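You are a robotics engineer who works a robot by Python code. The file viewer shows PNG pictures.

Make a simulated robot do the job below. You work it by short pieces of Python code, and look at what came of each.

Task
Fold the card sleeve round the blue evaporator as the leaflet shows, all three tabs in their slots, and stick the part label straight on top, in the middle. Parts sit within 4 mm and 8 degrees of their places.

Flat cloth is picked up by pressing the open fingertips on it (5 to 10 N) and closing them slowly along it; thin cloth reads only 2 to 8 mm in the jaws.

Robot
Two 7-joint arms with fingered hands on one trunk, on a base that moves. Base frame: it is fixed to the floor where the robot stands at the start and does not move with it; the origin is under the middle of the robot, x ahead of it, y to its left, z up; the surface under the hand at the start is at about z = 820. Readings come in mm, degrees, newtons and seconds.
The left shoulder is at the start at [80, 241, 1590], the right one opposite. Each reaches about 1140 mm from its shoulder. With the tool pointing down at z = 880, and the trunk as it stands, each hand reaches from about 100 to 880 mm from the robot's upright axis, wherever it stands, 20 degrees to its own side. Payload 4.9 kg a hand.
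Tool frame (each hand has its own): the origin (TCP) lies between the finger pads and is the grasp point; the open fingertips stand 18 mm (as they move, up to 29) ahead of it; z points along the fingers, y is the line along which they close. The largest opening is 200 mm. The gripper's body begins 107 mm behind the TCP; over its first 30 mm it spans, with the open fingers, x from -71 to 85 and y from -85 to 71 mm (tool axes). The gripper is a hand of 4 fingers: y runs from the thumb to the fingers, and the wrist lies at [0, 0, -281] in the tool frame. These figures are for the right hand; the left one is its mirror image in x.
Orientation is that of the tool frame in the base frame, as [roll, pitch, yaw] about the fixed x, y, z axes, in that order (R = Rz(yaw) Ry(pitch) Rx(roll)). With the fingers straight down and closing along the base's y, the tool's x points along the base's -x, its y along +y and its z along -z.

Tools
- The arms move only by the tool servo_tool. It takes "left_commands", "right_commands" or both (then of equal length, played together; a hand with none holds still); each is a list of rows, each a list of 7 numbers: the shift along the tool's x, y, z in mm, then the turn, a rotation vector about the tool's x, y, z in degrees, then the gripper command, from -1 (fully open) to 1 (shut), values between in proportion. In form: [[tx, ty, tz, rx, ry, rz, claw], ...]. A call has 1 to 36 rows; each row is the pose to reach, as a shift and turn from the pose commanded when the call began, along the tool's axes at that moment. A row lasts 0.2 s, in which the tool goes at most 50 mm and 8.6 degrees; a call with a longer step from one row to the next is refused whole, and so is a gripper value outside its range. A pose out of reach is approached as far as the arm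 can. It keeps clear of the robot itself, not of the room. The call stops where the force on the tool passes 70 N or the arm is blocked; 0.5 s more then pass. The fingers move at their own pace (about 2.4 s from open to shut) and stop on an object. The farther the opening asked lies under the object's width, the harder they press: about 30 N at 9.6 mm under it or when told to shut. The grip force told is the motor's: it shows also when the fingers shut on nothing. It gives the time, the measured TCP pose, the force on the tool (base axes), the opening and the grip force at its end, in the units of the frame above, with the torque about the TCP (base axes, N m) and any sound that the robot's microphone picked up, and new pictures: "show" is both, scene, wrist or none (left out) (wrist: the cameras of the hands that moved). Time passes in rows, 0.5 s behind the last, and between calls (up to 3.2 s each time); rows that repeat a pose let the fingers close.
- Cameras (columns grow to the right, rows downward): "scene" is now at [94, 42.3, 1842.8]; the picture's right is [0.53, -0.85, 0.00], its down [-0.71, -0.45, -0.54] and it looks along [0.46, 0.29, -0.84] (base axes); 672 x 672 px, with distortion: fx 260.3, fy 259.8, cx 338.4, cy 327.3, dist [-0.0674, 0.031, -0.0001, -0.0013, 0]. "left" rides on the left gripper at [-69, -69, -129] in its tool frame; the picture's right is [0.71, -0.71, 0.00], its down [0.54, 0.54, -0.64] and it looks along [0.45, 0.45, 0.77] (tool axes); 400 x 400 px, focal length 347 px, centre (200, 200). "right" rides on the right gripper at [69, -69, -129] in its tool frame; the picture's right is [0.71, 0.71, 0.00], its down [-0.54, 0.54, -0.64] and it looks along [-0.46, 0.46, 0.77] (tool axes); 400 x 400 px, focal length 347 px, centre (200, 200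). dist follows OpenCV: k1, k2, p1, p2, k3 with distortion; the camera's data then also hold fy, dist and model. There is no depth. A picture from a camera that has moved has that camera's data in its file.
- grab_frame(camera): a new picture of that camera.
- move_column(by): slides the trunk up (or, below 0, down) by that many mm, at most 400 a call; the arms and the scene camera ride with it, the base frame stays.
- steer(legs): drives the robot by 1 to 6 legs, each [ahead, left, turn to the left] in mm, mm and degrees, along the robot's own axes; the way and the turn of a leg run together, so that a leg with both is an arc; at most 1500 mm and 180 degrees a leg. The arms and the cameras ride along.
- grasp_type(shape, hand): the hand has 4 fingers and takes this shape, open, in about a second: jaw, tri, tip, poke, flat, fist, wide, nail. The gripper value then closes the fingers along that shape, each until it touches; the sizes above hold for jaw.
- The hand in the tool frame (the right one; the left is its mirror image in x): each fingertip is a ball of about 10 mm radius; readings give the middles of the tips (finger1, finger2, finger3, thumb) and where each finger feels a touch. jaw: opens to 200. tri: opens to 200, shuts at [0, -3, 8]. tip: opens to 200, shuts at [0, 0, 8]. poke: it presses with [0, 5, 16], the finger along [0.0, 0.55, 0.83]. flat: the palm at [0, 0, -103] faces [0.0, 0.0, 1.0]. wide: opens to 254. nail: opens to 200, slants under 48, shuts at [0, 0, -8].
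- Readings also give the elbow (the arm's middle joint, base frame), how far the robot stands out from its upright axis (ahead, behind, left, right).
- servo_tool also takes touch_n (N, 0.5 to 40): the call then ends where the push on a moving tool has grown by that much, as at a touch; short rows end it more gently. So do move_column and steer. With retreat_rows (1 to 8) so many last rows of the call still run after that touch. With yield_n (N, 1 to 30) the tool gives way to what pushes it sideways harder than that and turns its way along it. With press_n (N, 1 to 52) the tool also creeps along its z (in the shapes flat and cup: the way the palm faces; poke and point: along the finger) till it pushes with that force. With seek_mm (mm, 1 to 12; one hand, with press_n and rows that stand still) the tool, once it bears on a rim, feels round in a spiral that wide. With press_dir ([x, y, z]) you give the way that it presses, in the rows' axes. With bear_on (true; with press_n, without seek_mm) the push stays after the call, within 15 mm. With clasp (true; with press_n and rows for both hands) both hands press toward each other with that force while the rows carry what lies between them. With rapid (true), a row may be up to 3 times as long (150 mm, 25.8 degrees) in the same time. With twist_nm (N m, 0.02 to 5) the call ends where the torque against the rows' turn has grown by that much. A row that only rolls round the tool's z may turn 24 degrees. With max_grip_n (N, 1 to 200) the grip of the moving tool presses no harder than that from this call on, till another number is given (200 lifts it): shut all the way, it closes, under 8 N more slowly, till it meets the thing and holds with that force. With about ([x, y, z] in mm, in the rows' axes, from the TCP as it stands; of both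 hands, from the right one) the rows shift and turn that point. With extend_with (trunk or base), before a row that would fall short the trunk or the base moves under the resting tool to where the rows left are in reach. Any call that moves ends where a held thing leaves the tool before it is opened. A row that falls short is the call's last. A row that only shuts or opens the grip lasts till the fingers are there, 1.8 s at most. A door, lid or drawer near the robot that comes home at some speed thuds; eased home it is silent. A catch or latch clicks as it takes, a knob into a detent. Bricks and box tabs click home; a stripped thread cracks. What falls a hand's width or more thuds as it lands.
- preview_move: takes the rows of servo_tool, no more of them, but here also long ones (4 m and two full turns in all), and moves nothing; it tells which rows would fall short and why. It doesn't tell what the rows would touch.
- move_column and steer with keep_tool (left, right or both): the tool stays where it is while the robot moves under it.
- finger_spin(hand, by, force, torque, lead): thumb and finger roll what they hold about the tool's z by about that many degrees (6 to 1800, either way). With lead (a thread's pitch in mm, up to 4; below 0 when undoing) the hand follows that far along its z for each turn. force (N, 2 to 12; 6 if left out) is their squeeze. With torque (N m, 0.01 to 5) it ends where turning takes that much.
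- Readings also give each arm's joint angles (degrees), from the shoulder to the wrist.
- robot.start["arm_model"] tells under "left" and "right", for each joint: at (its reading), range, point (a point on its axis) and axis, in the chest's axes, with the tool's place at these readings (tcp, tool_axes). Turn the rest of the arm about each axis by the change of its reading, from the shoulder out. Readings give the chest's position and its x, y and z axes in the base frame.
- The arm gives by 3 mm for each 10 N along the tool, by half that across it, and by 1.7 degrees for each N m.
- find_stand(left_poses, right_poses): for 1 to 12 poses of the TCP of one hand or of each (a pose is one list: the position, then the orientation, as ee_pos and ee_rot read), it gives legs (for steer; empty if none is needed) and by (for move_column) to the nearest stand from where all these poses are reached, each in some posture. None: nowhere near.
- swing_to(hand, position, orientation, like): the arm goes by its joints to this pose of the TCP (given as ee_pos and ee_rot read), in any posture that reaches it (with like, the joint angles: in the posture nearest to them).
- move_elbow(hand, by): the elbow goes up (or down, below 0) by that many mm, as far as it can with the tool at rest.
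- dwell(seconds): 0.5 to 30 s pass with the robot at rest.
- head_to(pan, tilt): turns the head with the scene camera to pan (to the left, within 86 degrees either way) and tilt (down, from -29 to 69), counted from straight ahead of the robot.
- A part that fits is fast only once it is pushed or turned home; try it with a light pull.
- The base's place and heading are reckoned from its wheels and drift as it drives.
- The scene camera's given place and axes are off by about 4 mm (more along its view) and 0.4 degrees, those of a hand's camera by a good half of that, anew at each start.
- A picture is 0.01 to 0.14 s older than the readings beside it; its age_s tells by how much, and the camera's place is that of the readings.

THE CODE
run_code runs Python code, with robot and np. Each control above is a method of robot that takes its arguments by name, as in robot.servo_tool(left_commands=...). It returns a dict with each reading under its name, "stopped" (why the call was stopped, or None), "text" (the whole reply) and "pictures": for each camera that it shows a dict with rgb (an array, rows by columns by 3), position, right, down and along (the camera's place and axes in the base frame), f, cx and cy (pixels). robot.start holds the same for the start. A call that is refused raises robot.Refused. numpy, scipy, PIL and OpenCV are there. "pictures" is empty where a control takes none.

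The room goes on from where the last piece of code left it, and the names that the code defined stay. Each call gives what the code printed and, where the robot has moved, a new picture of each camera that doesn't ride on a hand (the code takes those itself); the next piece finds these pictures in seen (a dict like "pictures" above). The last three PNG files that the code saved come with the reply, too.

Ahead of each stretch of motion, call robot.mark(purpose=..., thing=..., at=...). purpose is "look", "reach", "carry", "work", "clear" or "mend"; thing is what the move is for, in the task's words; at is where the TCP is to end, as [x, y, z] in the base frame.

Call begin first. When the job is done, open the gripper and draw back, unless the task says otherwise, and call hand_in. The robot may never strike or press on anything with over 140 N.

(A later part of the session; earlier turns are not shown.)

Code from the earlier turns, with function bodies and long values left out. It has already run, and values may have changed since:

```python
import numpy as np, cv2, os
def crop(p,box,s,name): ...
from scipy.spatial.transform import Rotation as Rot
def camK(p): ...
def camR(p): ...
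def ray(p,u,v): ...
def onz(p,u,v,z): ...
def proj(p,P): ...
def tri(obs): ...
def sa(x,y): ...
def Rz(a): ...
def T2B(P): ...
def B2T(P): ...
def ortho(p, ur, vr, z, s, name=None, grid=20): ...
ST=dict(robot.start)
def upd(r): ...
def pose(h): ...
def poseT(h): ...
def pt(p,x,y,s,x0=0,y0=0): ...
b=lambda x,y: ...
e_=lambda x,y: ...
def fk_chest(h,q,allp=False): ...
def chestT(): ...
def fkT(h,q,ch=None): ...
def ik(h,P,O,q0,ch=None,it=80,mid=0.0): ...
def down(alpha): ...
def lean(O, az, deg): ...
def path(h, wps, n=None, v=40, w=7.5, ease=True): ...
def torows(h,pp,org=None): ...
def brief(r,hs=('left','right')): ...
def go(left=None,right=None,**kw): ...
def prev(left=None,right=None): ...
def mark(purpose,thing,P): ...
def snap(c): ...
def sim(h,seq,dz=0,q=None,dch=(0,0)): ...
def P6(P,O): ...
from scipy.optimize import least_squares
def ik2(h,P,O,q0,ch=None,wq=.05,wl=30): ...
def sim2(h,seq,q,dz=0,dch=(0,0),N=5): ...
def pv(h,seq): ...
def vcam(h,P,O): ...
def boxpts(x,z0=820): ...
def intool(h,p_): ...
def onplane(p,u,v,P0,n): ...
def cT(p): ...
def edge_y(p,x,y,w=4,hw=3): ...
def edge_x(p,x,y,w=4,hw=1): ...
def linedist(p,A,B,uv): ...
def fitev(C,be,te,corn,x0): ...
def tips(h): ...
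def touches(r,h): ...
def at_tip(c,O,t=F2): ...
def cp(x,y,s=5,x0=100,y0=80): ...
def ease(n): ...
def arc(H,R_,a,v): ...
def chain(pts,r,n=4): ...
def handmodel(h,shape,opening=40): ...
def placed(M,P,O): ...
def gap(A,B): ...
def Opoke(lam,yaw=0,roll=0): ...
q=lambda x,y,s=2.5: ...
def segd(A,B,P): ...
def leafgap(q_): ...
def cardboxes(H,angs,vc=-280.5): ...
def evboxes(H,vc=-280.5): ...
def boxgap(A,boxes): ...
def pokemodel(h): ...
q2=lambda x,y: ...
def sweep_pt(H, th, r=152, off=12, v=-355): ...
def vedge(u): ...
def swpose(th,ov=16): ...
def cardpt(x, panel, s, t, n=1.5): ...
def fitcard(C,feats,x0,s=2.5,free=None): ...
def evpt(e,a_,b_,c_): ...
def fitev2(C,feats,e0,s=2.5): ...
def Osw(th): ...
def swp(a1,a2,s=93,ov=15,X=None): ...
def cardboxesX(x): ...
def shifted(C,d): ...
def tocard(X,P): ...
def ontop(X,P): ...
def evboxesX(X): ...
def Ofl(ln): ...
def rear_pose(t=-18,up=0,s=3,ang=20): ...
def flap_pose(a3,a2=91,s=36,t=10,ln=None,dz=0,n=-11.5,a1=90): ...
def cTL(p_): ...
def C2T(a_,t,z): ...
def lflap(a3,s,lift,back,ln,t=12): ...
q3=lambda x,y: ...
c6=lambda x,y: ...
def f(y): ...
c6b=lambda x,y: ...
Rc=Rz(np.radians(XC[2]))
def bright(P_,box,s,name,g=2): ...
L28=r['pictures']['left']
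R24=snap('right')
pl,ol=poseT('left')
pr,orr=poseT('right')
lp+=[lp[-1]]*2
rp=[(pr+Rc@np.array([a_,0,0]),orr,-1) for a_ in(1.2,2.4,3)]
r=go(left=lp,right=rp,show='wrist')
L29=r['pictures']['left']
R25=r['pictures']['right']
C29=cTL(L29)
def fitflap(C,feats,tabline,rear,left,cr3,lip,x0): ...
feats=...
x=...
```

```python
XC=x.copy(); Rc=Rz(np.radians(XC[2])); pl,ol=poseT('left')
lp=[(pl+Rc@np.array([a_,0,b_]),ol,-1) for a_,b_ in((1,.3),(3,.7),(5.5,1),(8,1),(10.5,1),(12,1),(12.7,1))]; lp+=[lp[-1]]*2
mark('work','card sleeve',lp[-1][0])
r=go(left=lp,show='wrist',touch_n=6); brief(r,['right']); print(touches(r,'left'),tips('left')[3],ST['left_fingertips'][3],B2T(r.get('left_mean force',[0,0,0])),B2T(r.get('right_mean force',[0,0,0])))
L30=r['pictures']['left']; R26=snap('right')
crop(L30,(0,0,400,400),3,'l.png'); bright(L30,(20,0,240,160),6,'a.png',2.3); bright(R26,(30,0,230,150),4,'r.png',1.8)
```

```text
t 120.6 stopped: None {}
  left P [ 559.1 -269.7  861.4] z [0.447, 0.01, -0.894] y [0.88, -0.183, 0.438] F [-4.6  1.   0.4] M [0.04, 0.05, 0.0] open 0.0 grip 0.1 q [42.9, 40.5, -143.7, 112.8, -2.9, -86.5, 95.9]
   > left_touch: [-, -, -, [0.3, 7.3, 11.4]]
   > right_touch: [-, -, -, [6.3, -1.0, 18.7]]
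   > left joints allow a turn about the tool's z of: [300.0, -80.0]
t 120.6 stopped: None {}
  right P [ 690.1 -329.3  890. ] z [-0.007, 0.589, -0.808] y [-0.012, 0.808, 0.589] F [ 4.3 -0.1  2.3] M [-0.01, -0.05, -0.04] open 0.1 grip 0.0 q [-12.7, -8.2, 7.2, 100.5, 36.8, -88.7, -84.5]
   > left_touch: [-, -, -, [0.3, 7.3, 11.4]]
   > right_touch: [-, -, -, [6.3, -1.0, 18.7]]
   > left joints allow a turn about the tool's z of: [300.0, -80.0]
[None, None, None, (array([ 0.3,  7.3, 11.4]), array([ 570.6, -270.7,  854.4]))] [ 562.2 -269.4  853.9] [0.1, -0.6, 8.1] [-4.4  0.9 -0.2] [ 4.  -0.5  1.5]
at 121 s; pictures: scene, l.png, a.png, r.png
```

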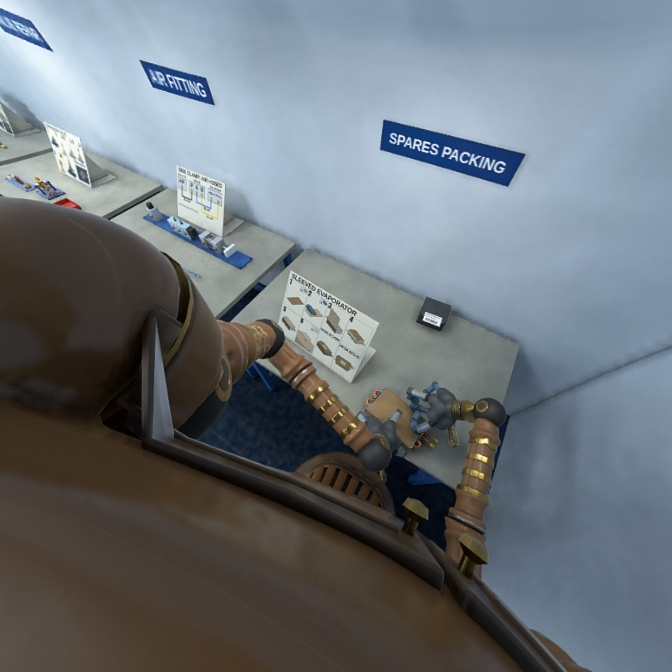

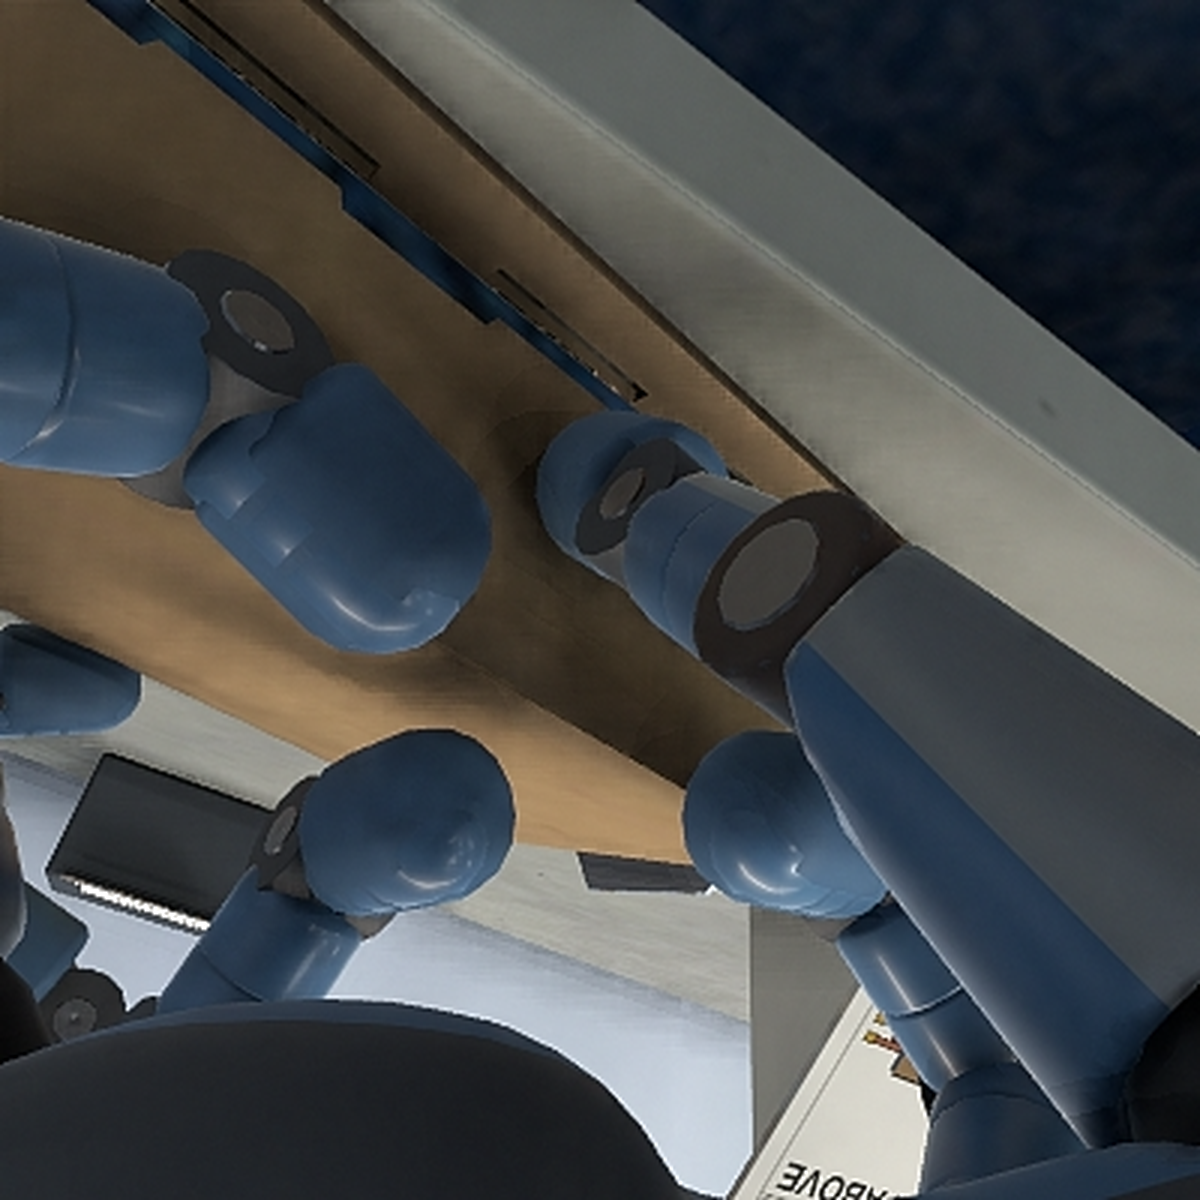

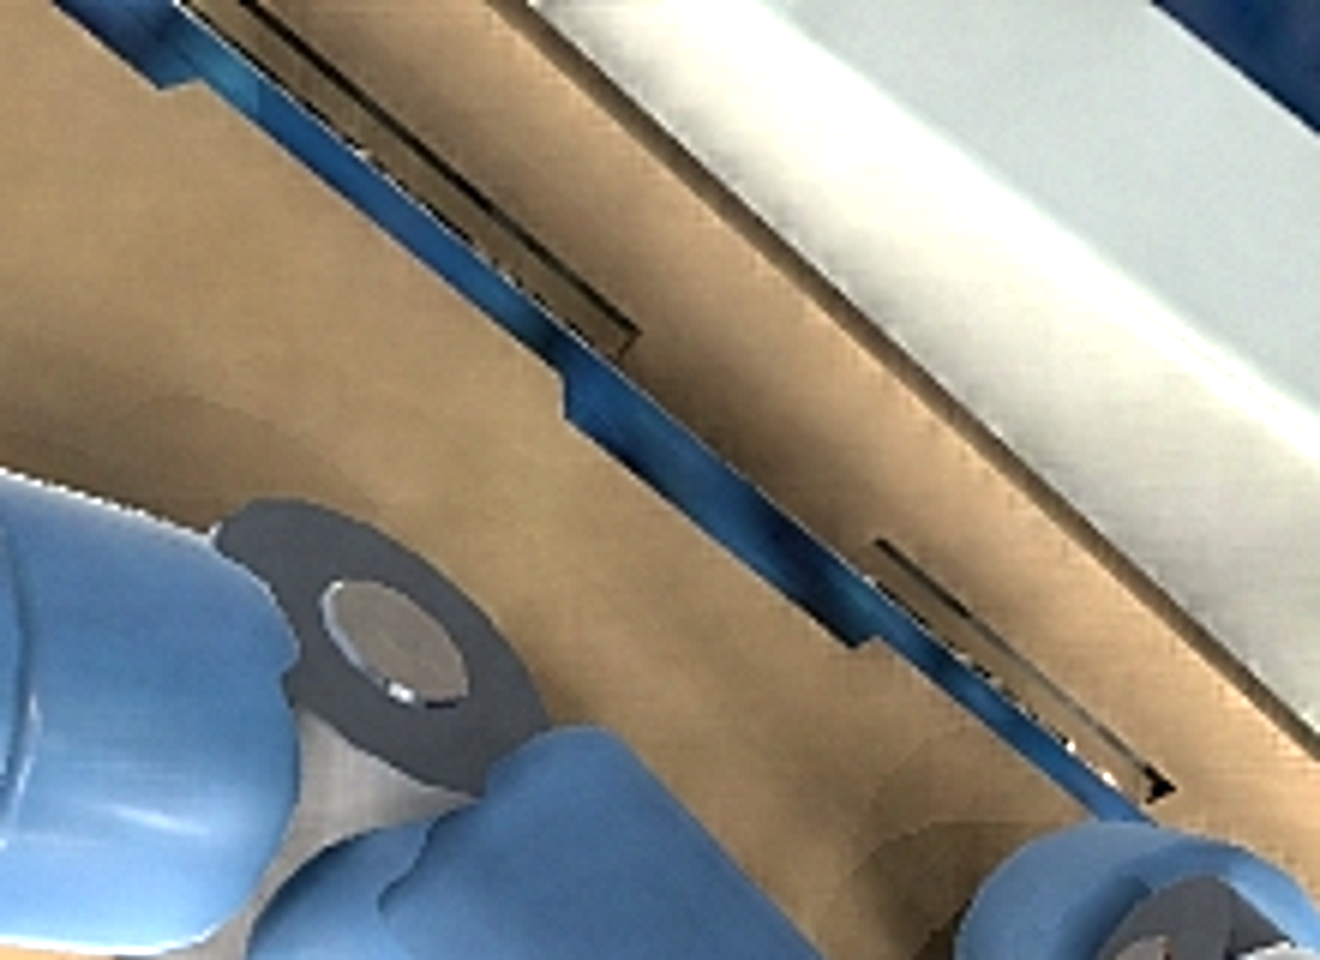

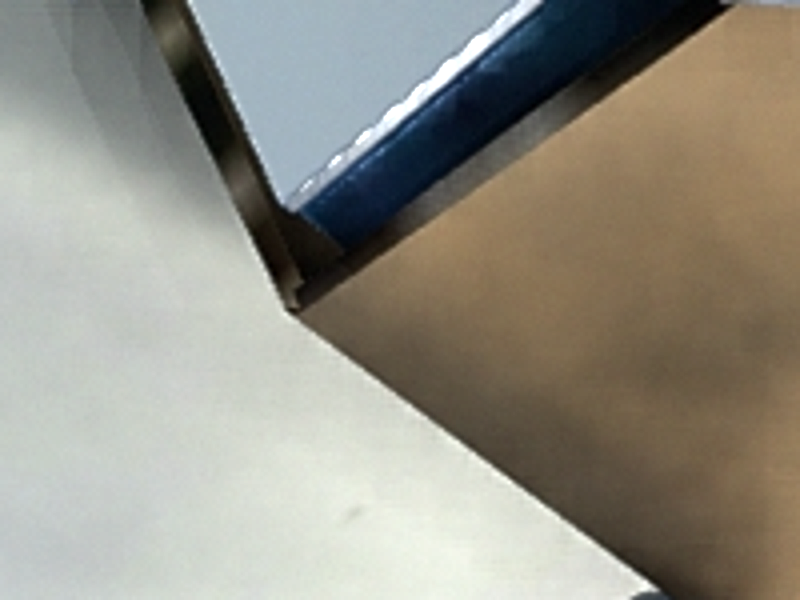

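```python
import inspect
print(poseT('left'), poseT('right'))
```

```text
(array([ 559.1, -269.7,  861.4]), array([[ 0.2,  0.9,  0.4],
       [ 1. , -0.2,  0. ],
       [ 0.1,  0.4, -0.9]])) (array([ 690.1, -329.3,  890. ]), array([[-1. , -0. , -0. ],
       [-0. ,  0.8,  0.6],
       [-0. ,  0.6, -0.8]]))
at 121 s; pictures: none, as the robot has not moved
```

```python
L=snap('left'); S=snap('scene'); Rr=snap('right')
bright(L,(0,0,400,400),2.5,'L.png',1.5)
bright(Rr,(0,0,400,400),2,'R.png',1.2)
crop(S,(0,0,672,672),1.5,'S.png')
print(tips('left'),tips('right'))
```

```text
[[ 536.7 -303.8  893.4]
 [ 571.9 -275.8  910.7]
 [ 547.5 -236.5  899. ]
 [ 562.2 -269.4  853.9]] [[ 656.5 -351.9  920.6]
 [ 690.4 -325.   941.7]
 [ 724.8 -351.4  921.3]
 [ 690.1 -324.5  884.2]]
at 121 s; pictures: L.png, R.png, S.png
```

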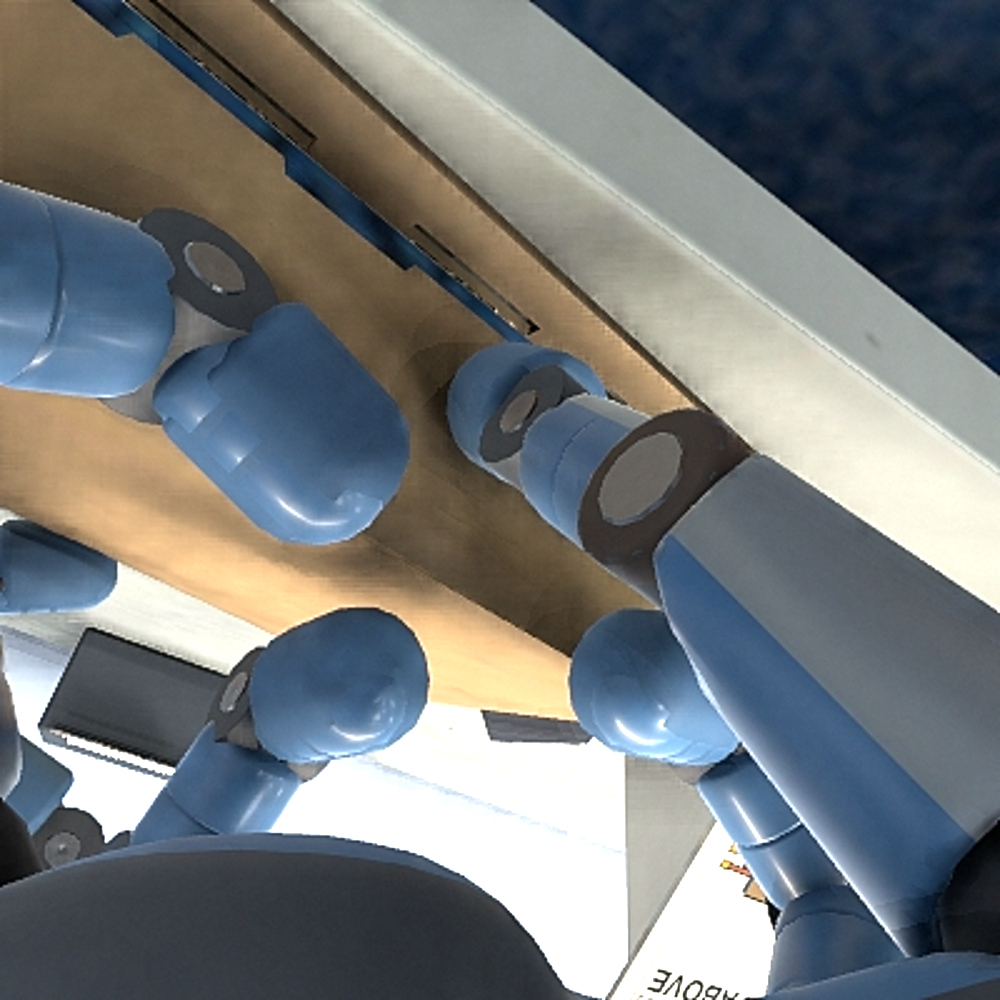

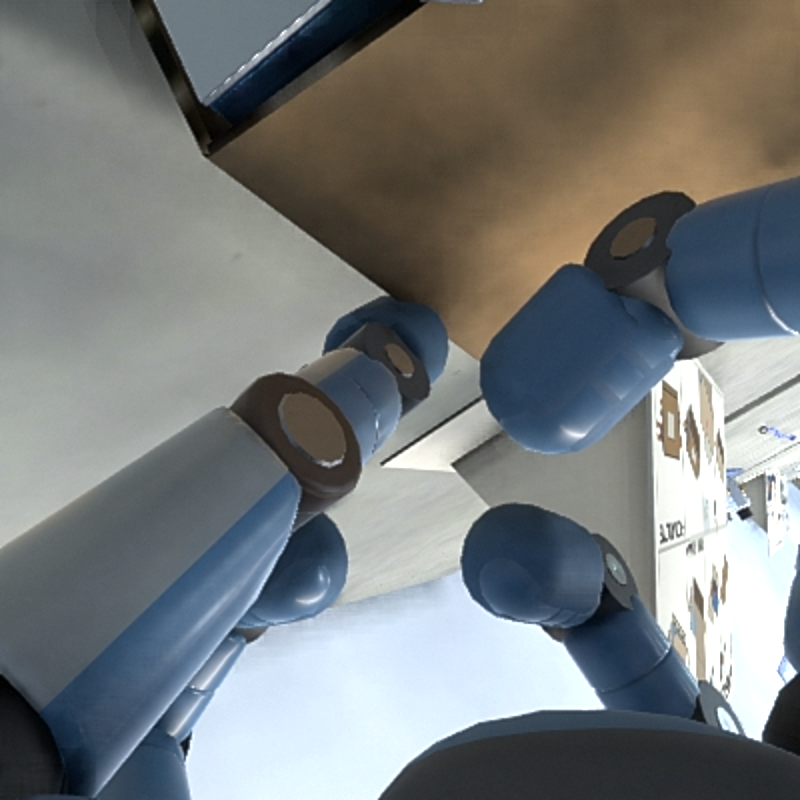

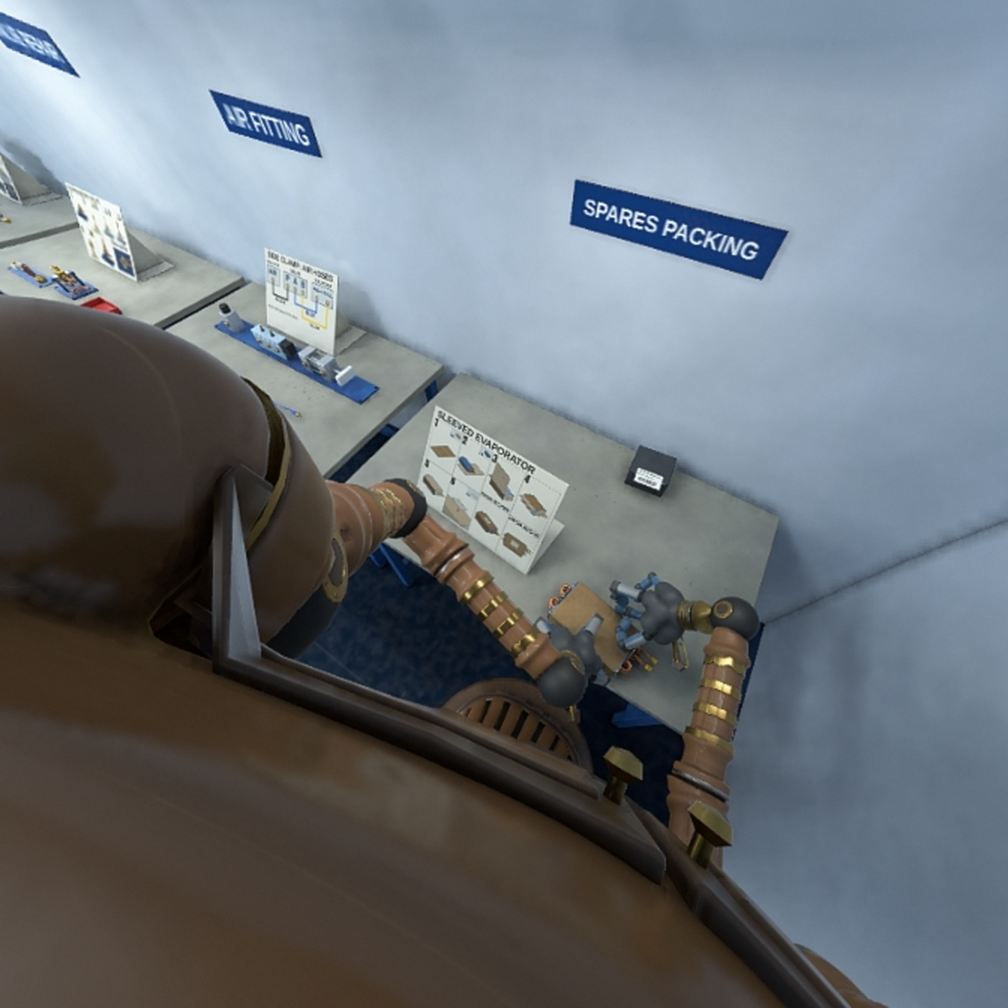

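```python
P0,O0=poseT('left')
Pg=P0+Rc@np.array([-0.3,0,-5.0])
rows=path('left',[(Pg,O0,-1)],n=5)
print(prev(left=rows)['text'][:200])
mark('work','card sleeve flap, tabs into their slots',Pg)
r=go(left=rows,touch_n=10)
L=snap('left'); bright(L,(20,0,280,180),4,'L.png',1.6)
```

```text
5 rows: every row is in reach
left fingertips at the last pose, as now bent (base frame): [[615.0, -60.0, 888.0], [637.0, -21.0, 905.0], [599.0, 6.0, 893.0], [626.0, -18.0, 849.0]]
every row is in reach
left fingertips at the last pose, as now bent (base frame): [[615.0, -60.0, 888.0], [637.0, -21.0, 905.0], [599.0, 6.0, 893.0], [626.0, -18.0, 849.0]]
t 122.1 stopped: None {}
  left P [ 559.  -272.   856.8] z [0.449, 0.01, -0.894] y [0.88, -0.181, 0.44] F [-3.2  1.   0. ] M [0.01, 0.01, 0.0] open 0.0 grip 0.1 q [42.8, 40.2, -143.9, 112.0, -3.1, -86.0, 96.1]
   > left_touch: [-, -, -, [-0.4, 7.1, 10.8]]
   > right_touch: [-, -, -, [6.1, -3.0, 16.1]]
   > left joints allow a turn about the tool's z of: [300.0, -80.0]
at 122 s; pictures: scene, L.png
```

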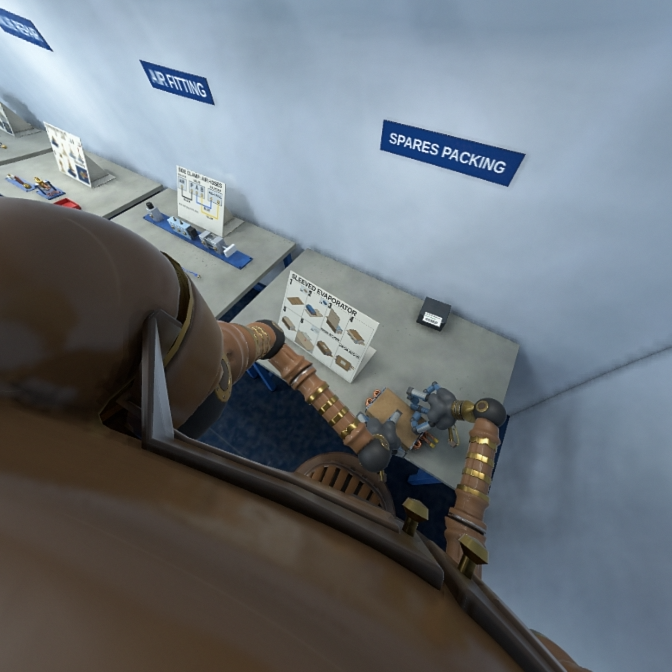

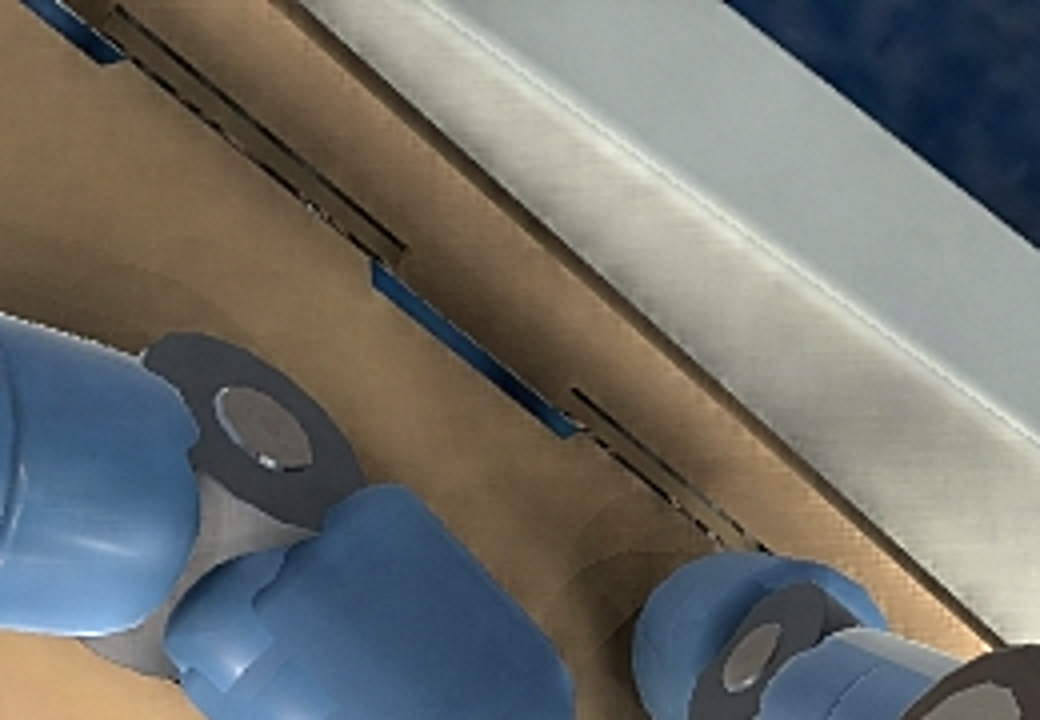

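```python
L31=L
bright(L,(30,0,190,120),7,'L.png',2.0)
C=cTL(L); q4=lambda x,y:(x/4+20-0.375,y/4-0.375)
print('cam',tocard(XC,C['position']))
for z in (822.5,823,824.5):
    print(z,'slot front',[tocard(XC,onz(C,*q4(*k),z))[:2].round(1) for k in [(117,6),(407,245),(573,388),(765,550)]],
      'tab',[tocard(XC,onz(C,*q4(*k),z))[:2].round(1) for k in [(128,58),(375,258),(580,430)]],
      'flapedge',[tocard(XC,onz(C,*q4(*k),z))[:2].round(1) for k in [(105,63),(375,287),(567,437)]],
      'lip',[tocard(XC,onz(C,*q4(*k),z))[:2].round(1) for k in [(272,0),(980,648)]])
print('ball',tocard(XC,tips('left')[3]), 'rball',tocard(XC,tips('right')[3]))
```

```text
cam [-247.9  -72.3  117.6]
822.5 slot front [array([-120.3,  -79.4]), array([-120.7,  -44. ]), array([-120. ,  -18.5]), array([-119.7,   16.6])] tab [array([-115.2,  -76.2]), array([-115.5,  -45.3]), array([-114.8,  -13.2])] flapedge [array([-112.3,  -77.7]), array([-111.4,  -43. ]), array([-112.1,  -13.4])] lip [array([-135.1,  -68.8]), array([-132.8,   48.3])]
823 slot front [array([-120.8,  -79.3]), array([-121.2,  -44.1]), array([-120.6,  -18.7]), array([-120.3,   16.2])] tab [array([-115.8,  -76.2]), array([-116. ,  -45.4]), array([-115.4,  -13.5])] flapedge [array([-112.9,  -77.7]), array([-112. ,  -43.1]), array([-112.7,  -13.7])] lip [array([-135.6,  -68.8]), array([-133.3,   47.7])]
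824.5 slot front [array([-122.5,  -79.2]), array([-122.8,  -44.4]), array([-122.2,  -19.4]), array([-121.9,   15. ])] tab [array([-117.5,  -76.2]), array([-117.7,  -45.8]), array([-117.1,  -14.3])] flapedge [array([-114.7,  -77.6]), array([-113.8,  -43.5]), array([-114.4,  -14.4])] lip [array([-137. ,  -68.8]), array([-134.7,   46.2])]
ball [-130.8    7.7   27.8] rball [  6.4 -19.3  60.5]
at 122 s; pictures: L.png
```

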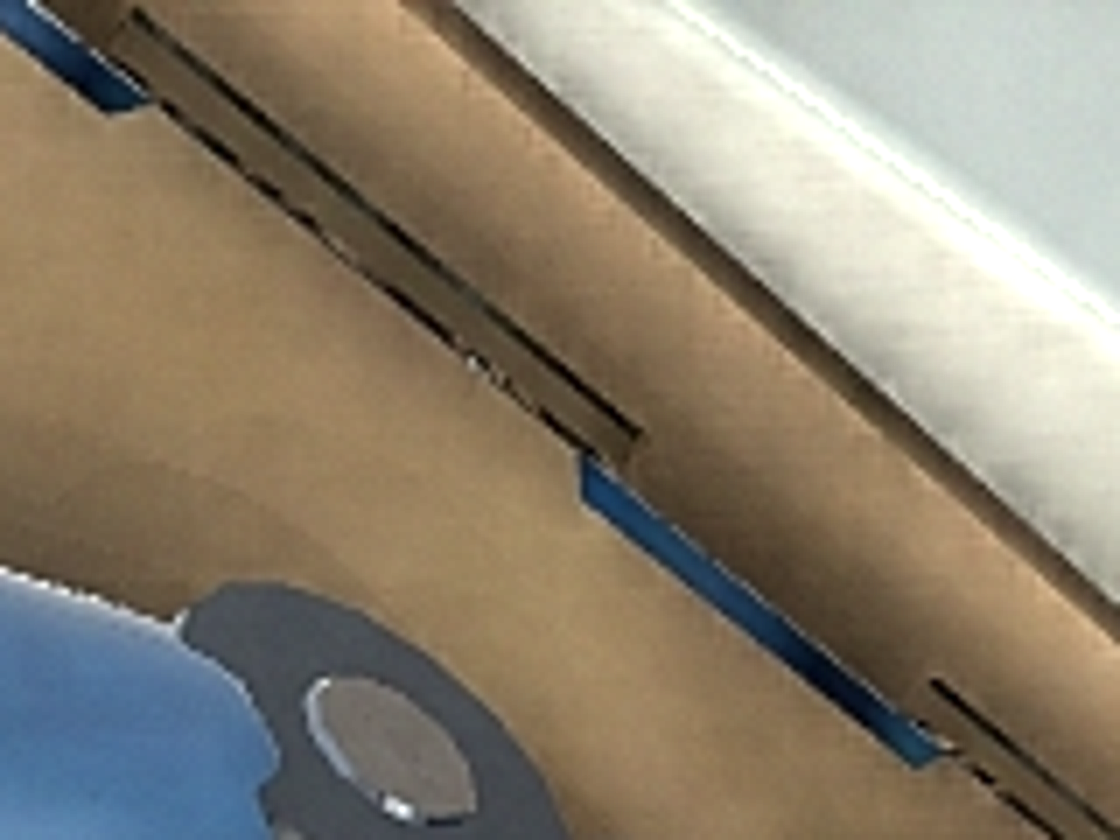

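```python
P0,O0=poseT('left')
Pg=P0+Rc@np.array([0,0,-7.5])
rows=path('left',[(Pg,O0,-1)],n=7)
mark('work','card sleeve flap, tabs into their slots',Pg)
r=go(left=rows,touch_n=10)
print(r['text'][-600:])
L=snap('left'); bright(L,(20,0,280,180),4,'L.png',1.8)
```

```text
t 124.0 stopped: None {}
  left P [ 558.  -270.6  849.6] z [0.449, 0.008, -0.894] y [0.879, -0.182, 0.44] F [-6.3  2.5  2.3] M [0.02, -0.04, 0.0] open 0.0 grip 0.0 q [42.8, 40.1, -144.2, 111.1, -3.4, -85.2, 96.4]
   > left_touch: [-, -, -, [-0.5, 7.9, 10.8]]
   > right_touch: [-, -, -, [6.6, -2.2, 17.3]]
   > left joints allow a turn about the tool's z of: [300.0, -80.0]
 poke
right_fingertips: [[33.9, 0.2, -37.8], [-0.4, 34.0, -39.2], [-34.4, 0.2, -38.5], [0.1, -0.2, 8.8]]
right_touch: [-, -, -, [6.6, -2.2, 17.3]]
right_joint angles: [-12.7, -8.2, 7.2, 100.5, 36.8, -88.7, -84.5]
right_elbow: [471.3, -379.3, 1142.7]
left joints allow a turn about the tool's z of: [300.0, -80.0]
trunk travel left (down, up): [-608.0, 232.0]
robot x, y, heading: [315.4, -173.2, 24.3]
stands out: [581.0, 300.0, 480.0, 334.0]
chest position: [316.8, -171.6, 1589.6]
chest axes: [[0.9114, 0.4115, -0.002], [-0.4115, 0.9114, -0.0002], [0.0017, 0.001, 1.0]]
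head pan, tilt: [32.3, 56.8]
at 124 s; pictures: scene, L.png
```

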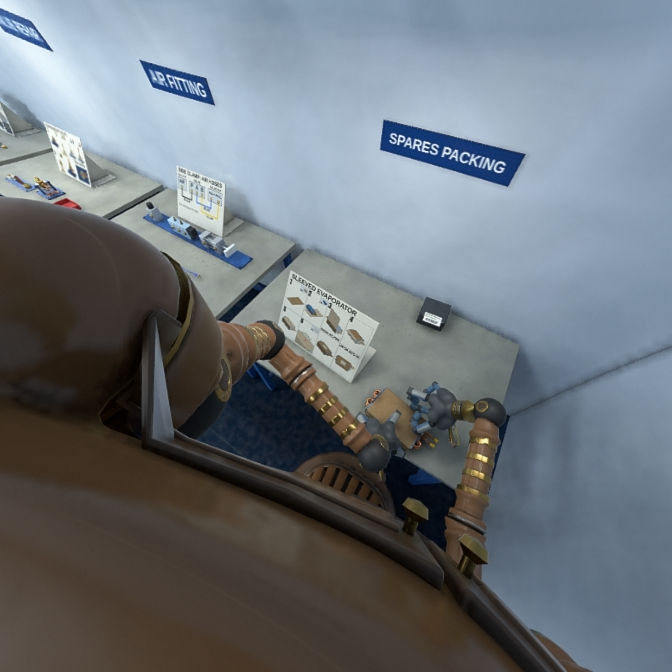

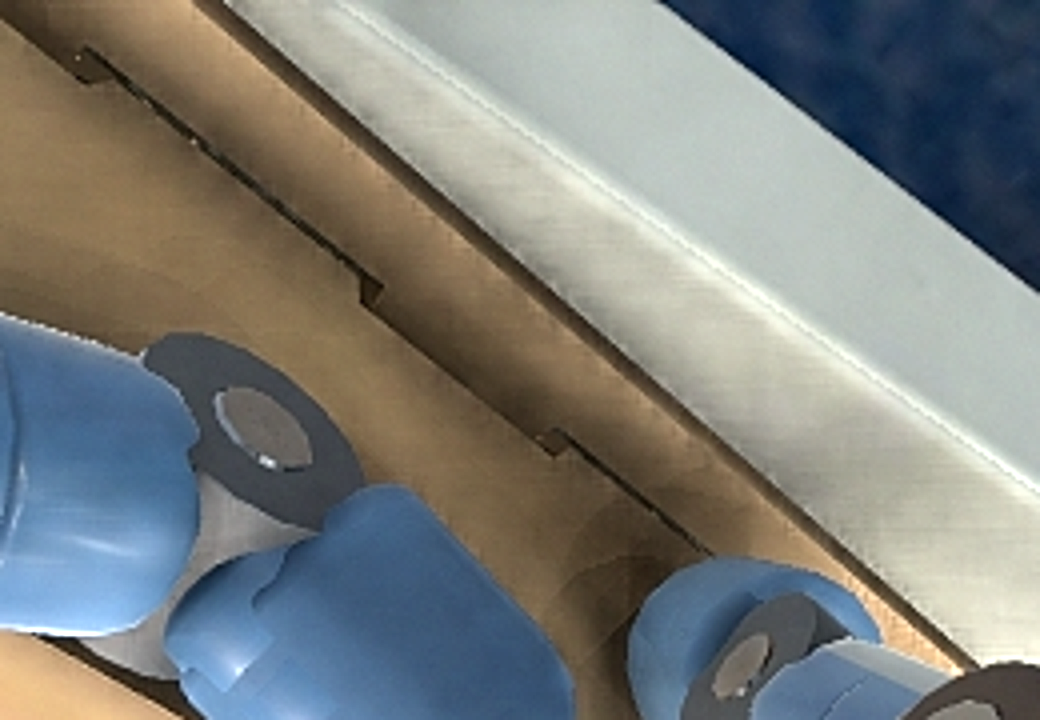

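```python
L32=L
C=cTL(L)
print('cam',tocard(XC,C['position']))
z=823
print('slot front',[tocard(XC,onz(C,*q4(*k),z))[:2].round(1) for k in [(87,45),(383,286),(558,428)]],
      'flapedge',[tocard(XC,onz(C,*q4(*k),z))[:2].round(1) for k in [(83,83),(364,308),(555,456)]])
print('ball',tocard(XC,tips('left')[3]))
P0,O0=poseT('left')
Pg=P0+Rc@np.array([0,0,-3.5])
rows=path('left',[(Pg,O0,-1)],n=4)
mark('work','card sleeve flap, tabs into their slots',Pg)
r=go(left=rows,touch_n=12)
L=snap('left'); bright(L,(20,0,280,180),4,'L.png',1.8)
```

```text
cam [-248.   -71.7  110.2]
slot front [array([-121.8,  -78.8]), array([-121.5,  -43.9]), array([-121.4,  -18.4])] flapedge [array([-116.9,  -77.5]), array([-116.5,  -43.5]), array([-116.9,  -15.5])]
ball [-130.2    9.2   21. ]
t 125.3 stopped: None {}
  left P [ 560.4 -269.8  846.1] z [0.449, 0.01, -0.894] y [0.879, -0.183, 0.44] F [-2.2  0.4  1.1] M [-0.02, 0.04, 0.0] open 0.0 grip 0.0 q [42.8, 39.9, -144.2, 110.6, -3.5, -84.9, 96.4]
   > left_touch: [-, -, -, [1.1, 7.1, 10.5]]
   > right_touch: [-, -, -, [5.9, -1.9, 15.4]]
   > left joints allow a turn about the tool's z of: [300.0, -80.0]
at 125 s; pictures: scene, L.png
```

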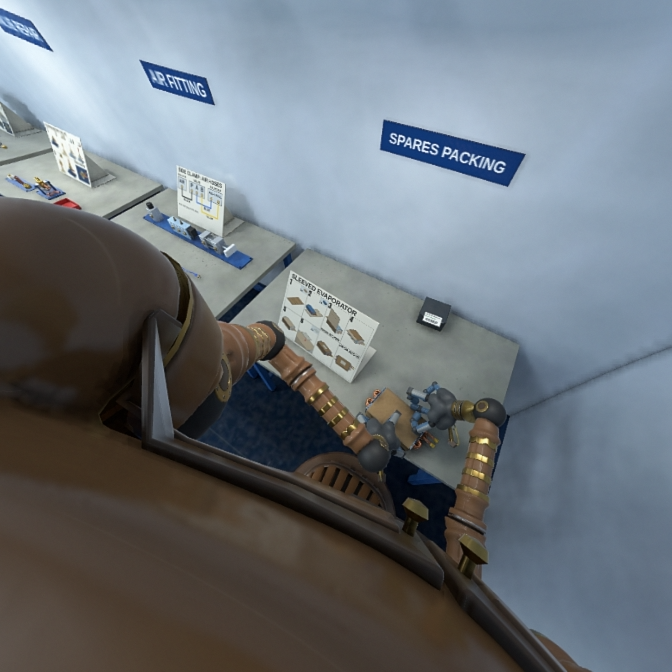

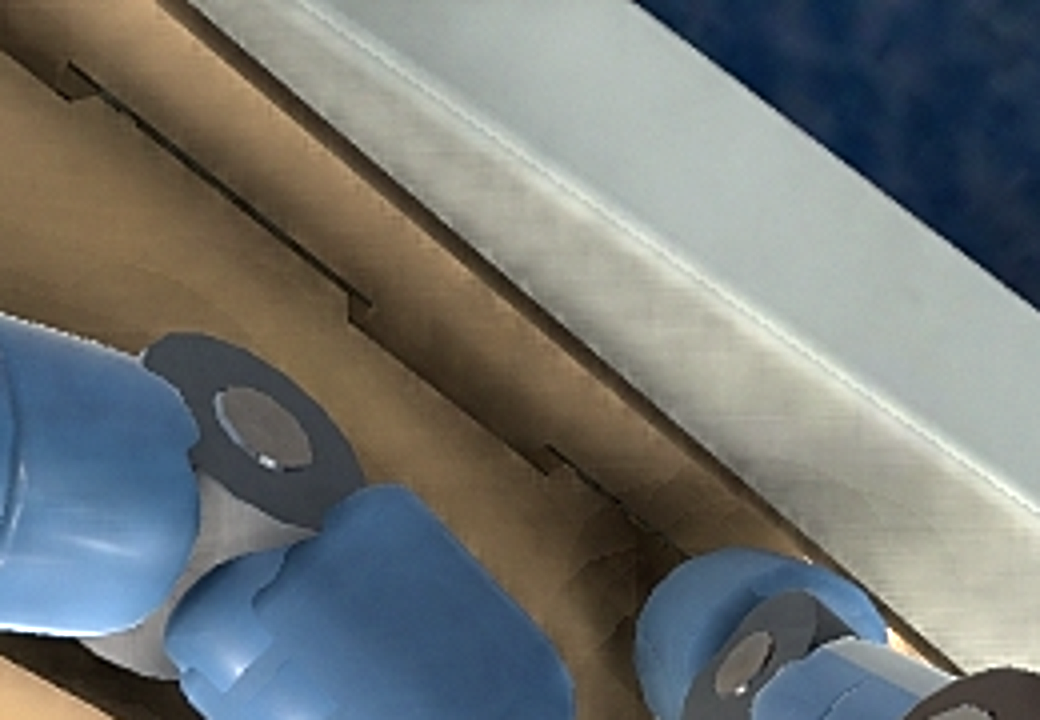

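```python
L33=L
C=cTL(L)
print('cam',tocard(XC,C['position']))
z=823
print('slot front',[tocard(XC,onz(C,*q4(*k),z))[:2].round(1) for k in [(70,61),(373,302),(549,445)]],
      'flapedge',[tocard(XC,onz(C,*q4(*k),z))[:2].round(1) for k in [(70,100),(350,321),(547,474)]],
      'tab',[tocard(XC,onz(C,*q4(*k),z))[:2].round(1) for k in [(100,93),(350,291),(572,465)]])
print('ball',tocard(XC,tips('left')[3]),'r',tocard(XC,tips('right')[3]),B2T(ST['right_wrist_force']))
# average a few frames for less grain
acc=np.mean([snap('left')['rgb'].astype(float) for i in range(6)],0)
LA=dict(L); LA['rgb']=acc.astype('u1')
bright(LA,(25,5,185,135),7,'L.png',2.4)
Rr=snap('right'); bright(Rr,(0,0,400,400),2,'R.png',1.5)
bright(LA,(0,0,400,400),2.5,'L2.png',1.5)
```

```text
cam [-248.7  -71.3  107.8]
slot front [array([-121.2,  -79.1]), array([-121.2,  -43.8]), array([-120.7,  -18.1])] flapedge [array([-116.4,  -77.5]), array([-116.,  -44.]), array([-116.1,  -15. ])] tab [array([-120.2,  -75.7]), array([-120.2,  -46.3]), array([-120.5,  -14.3])]
ball [-129.8   10.9   16.9] r [  5.3 -20.5  61.5] [ 2.9 -0.8  0.9]
at 125 s; pictures: L.png, R.png, L2.png
```

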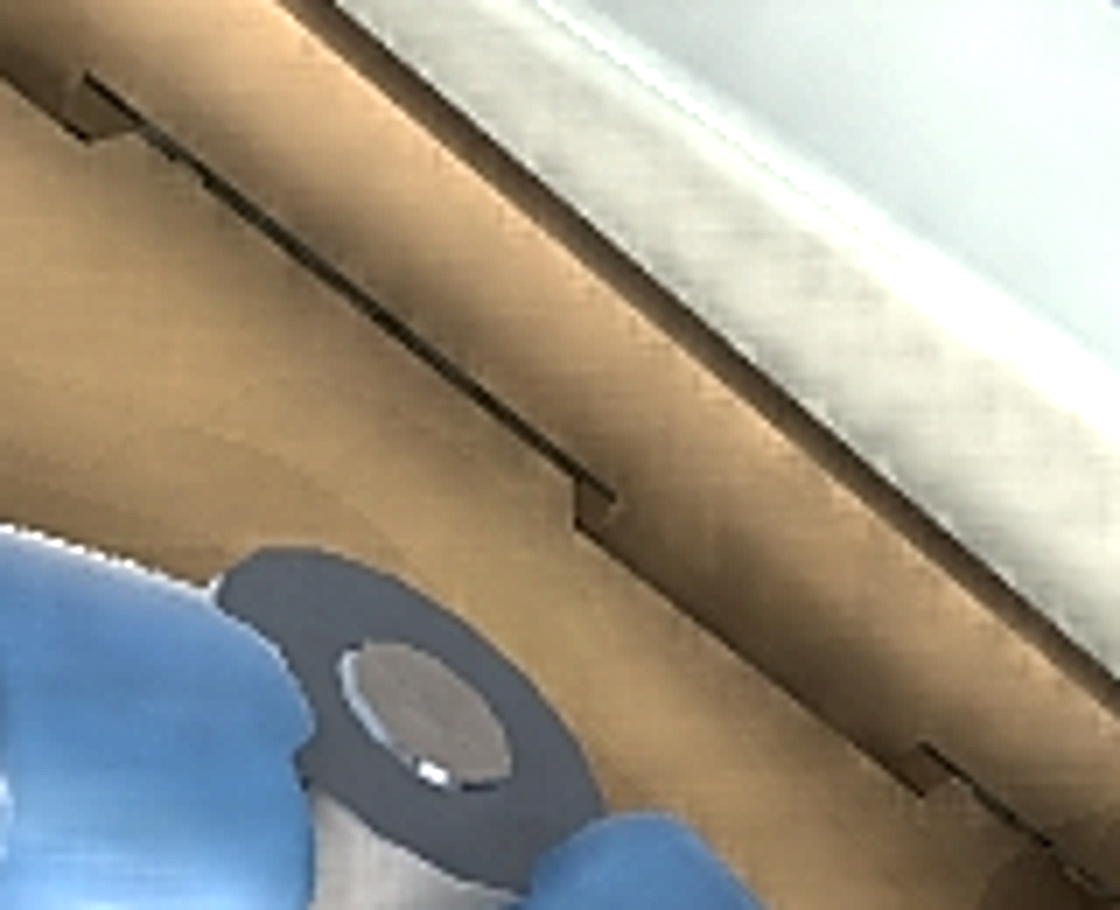

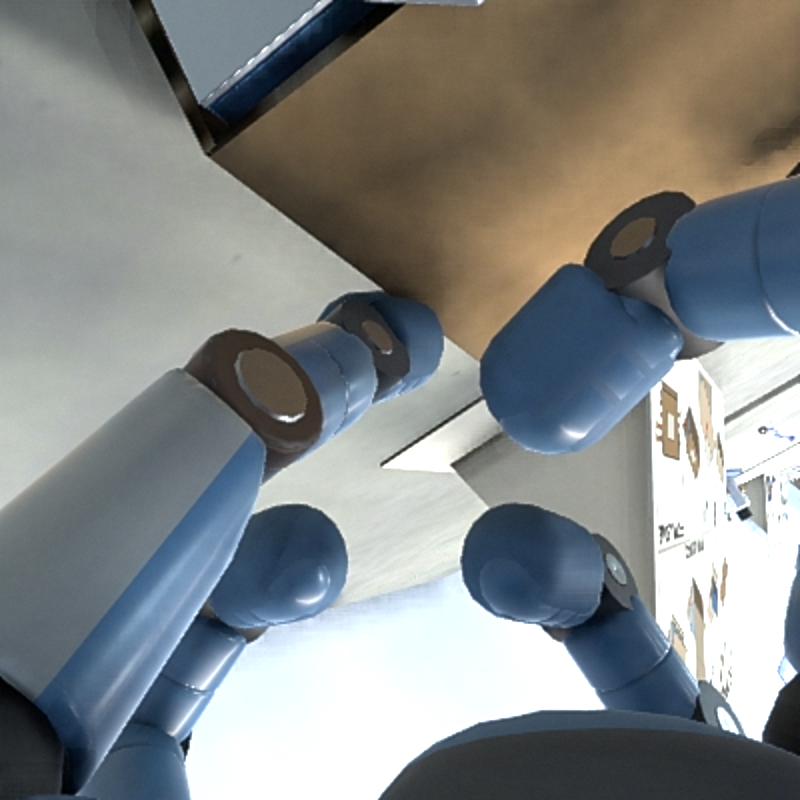

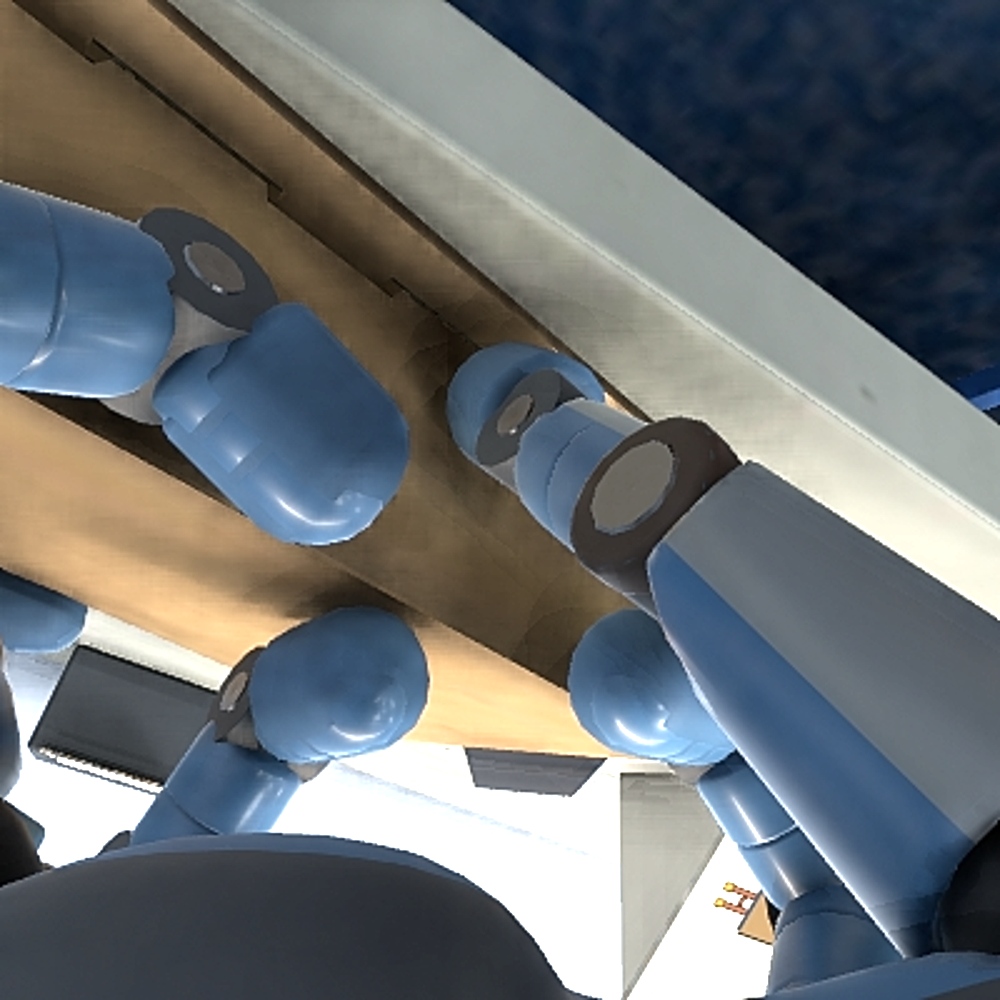

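```python
P0,O0=poseT('left'); TP=tips('left'); B0=TP[3]
print([tocard(XC,t_).round(1) for t_ in TP])
ax=Rc@np.array([0,1,0.])
def tipabout(th,dB=(0,0,0)):
    R_=Rot.from_rotvec(np.radians(th)*ax).as_matrix()
    return B0+Rc@np.array(dB,float)+R_@(P0-B0),R_@O0
for th in (10,14,18,22,26,30):
    P,O=tipabout(th,(-0.5,0,-2))
    tt=np.array(ST['left_fingertips'])@O.T+P
    print(th,[tocard(XC,t_).round(1) for t_ in tt])
rows=[(*tipabout(th,np.array([-0.5,0,-2])*min(1,th/14)),-1) for th in np.arange(3,28,3)]
r_=prev(left=rows)
```

```text
[array([-148. ,  -28.7,   56.5]), array([-119.2,    5.8,   73.9]), array([-151.1,   39.4,   62.2]), array([-129.8,   10.9,   16.9])]
10 [array([-141.3,  -28.7,   57.1]), array([-110. ,    5.8,   69.2]), array([-143.4,   39.4,   63.2]), array([-130.3,   10.9,   14.9])]
14 [array([-138.4,  -28.7,   57.8]), array([-106.3,    5.8,   67.7]), array([-140. ,   39.4,   64. ]), array([-130.3,   10.9,   14.9])]
18 [array([-135.4,  -28.7,   58.2]), array([-102.7,    5.8,   65.9]), array([-136.5,   39.4,   64.6]), array([-130.3,   10.9,   14.9])]
22 [array([-132.3,  -28.7,   58.5]), array([-99.2,   5.8,  63.8]), array([-133.1,   39.4,   64.9]), array([-130.3,   10.9,   14.9])]
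26 [array([-129.3,  -28.7,   58.5]), array([-95.8,   5.8,  61.5]), array([-129.6,   39.4,   65. ]), array([-130.3,   10.9,   14.9])]
30 [array([-126.3,  -28.7,   58.3]), array([-92.7,   5.8,  59. ]), array([-126.1,   39.4,   64.8]), array([-130.3,   10.9,   14.9])]
9 rows: every row is in reach
left fingertips at the last pose, as now bent (base frame): [[635.0, -56.0, 879.0], [661.0, -16.0, 881.0], [620.0, 10.0, 885.0], [626.0, -18.0, 836.0]]
at 125 s; pictures: scene
```

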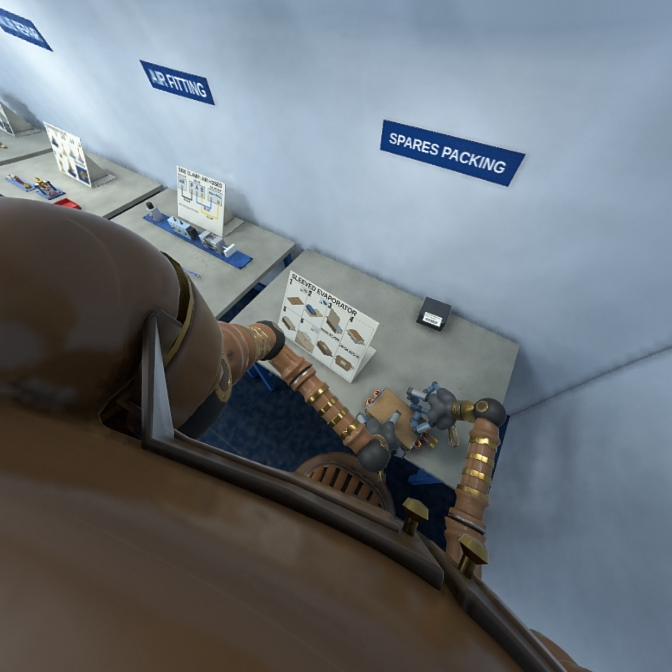

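```python
rows=[(*tipabout(th,np.array([-0.6,0,-2])*min(1,th/10)),-1) for th in (2,5,8,10.5,12.5,14.5,16.5,18,19.5)]
mark('work','card sleeve, press the tabs into their slots',rows[-1][0])
r=go(left=rows,touch_n=9)
print([tocard(XC,t_).round(1) for t_ in tips('left')], B2T(ST['right_wrist_force']))
L=snap('left'); bright(L,(0,0,400,400),2.5,'L.png',1.8)
```

```text
t 127.4 stopped: stopped in row 8 (left hand): the force on the tool changed by as much as was asked; the commanded pose now lies on the row's line, as far along as the tool got {}
  left P [ 562.  -271.5  847.4] z [0.234, 0.047, -0.971] y [0.955, -0.197, 0.221] F [-3.   1.2  2.6] M [-0.12, -0.22, 0.04] open 0.0 grip 0.1 q [42.7, 40.1, -135.6, 109.8, 13.9, -84.2, 85.7]
   > left_touch: [-, [-0.2, 56.9, -20.0], -, [0.1, 8.8, 9.6]]
   > right_touch: [-, -, -, [6.3, -1.2, 17.4]]
   > left joints allow a turn about the tool's z of: [300.0, -110.0]
   > stopped in row 8 (left hand): the force on the tool changed by as much as was asked; the commanded pose now lies on the row's line, as far along as the tool got
[array([-138.3,  -29.8,   60.7]), array([-106.3,    4.8,   70.7]), array([-139.9,   38.4,   66.4]), array([-129.6,    9.5,   17.7])] [ 3.7 -0.9  0.8]
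at 127 s; pictures: scene, L.png
```

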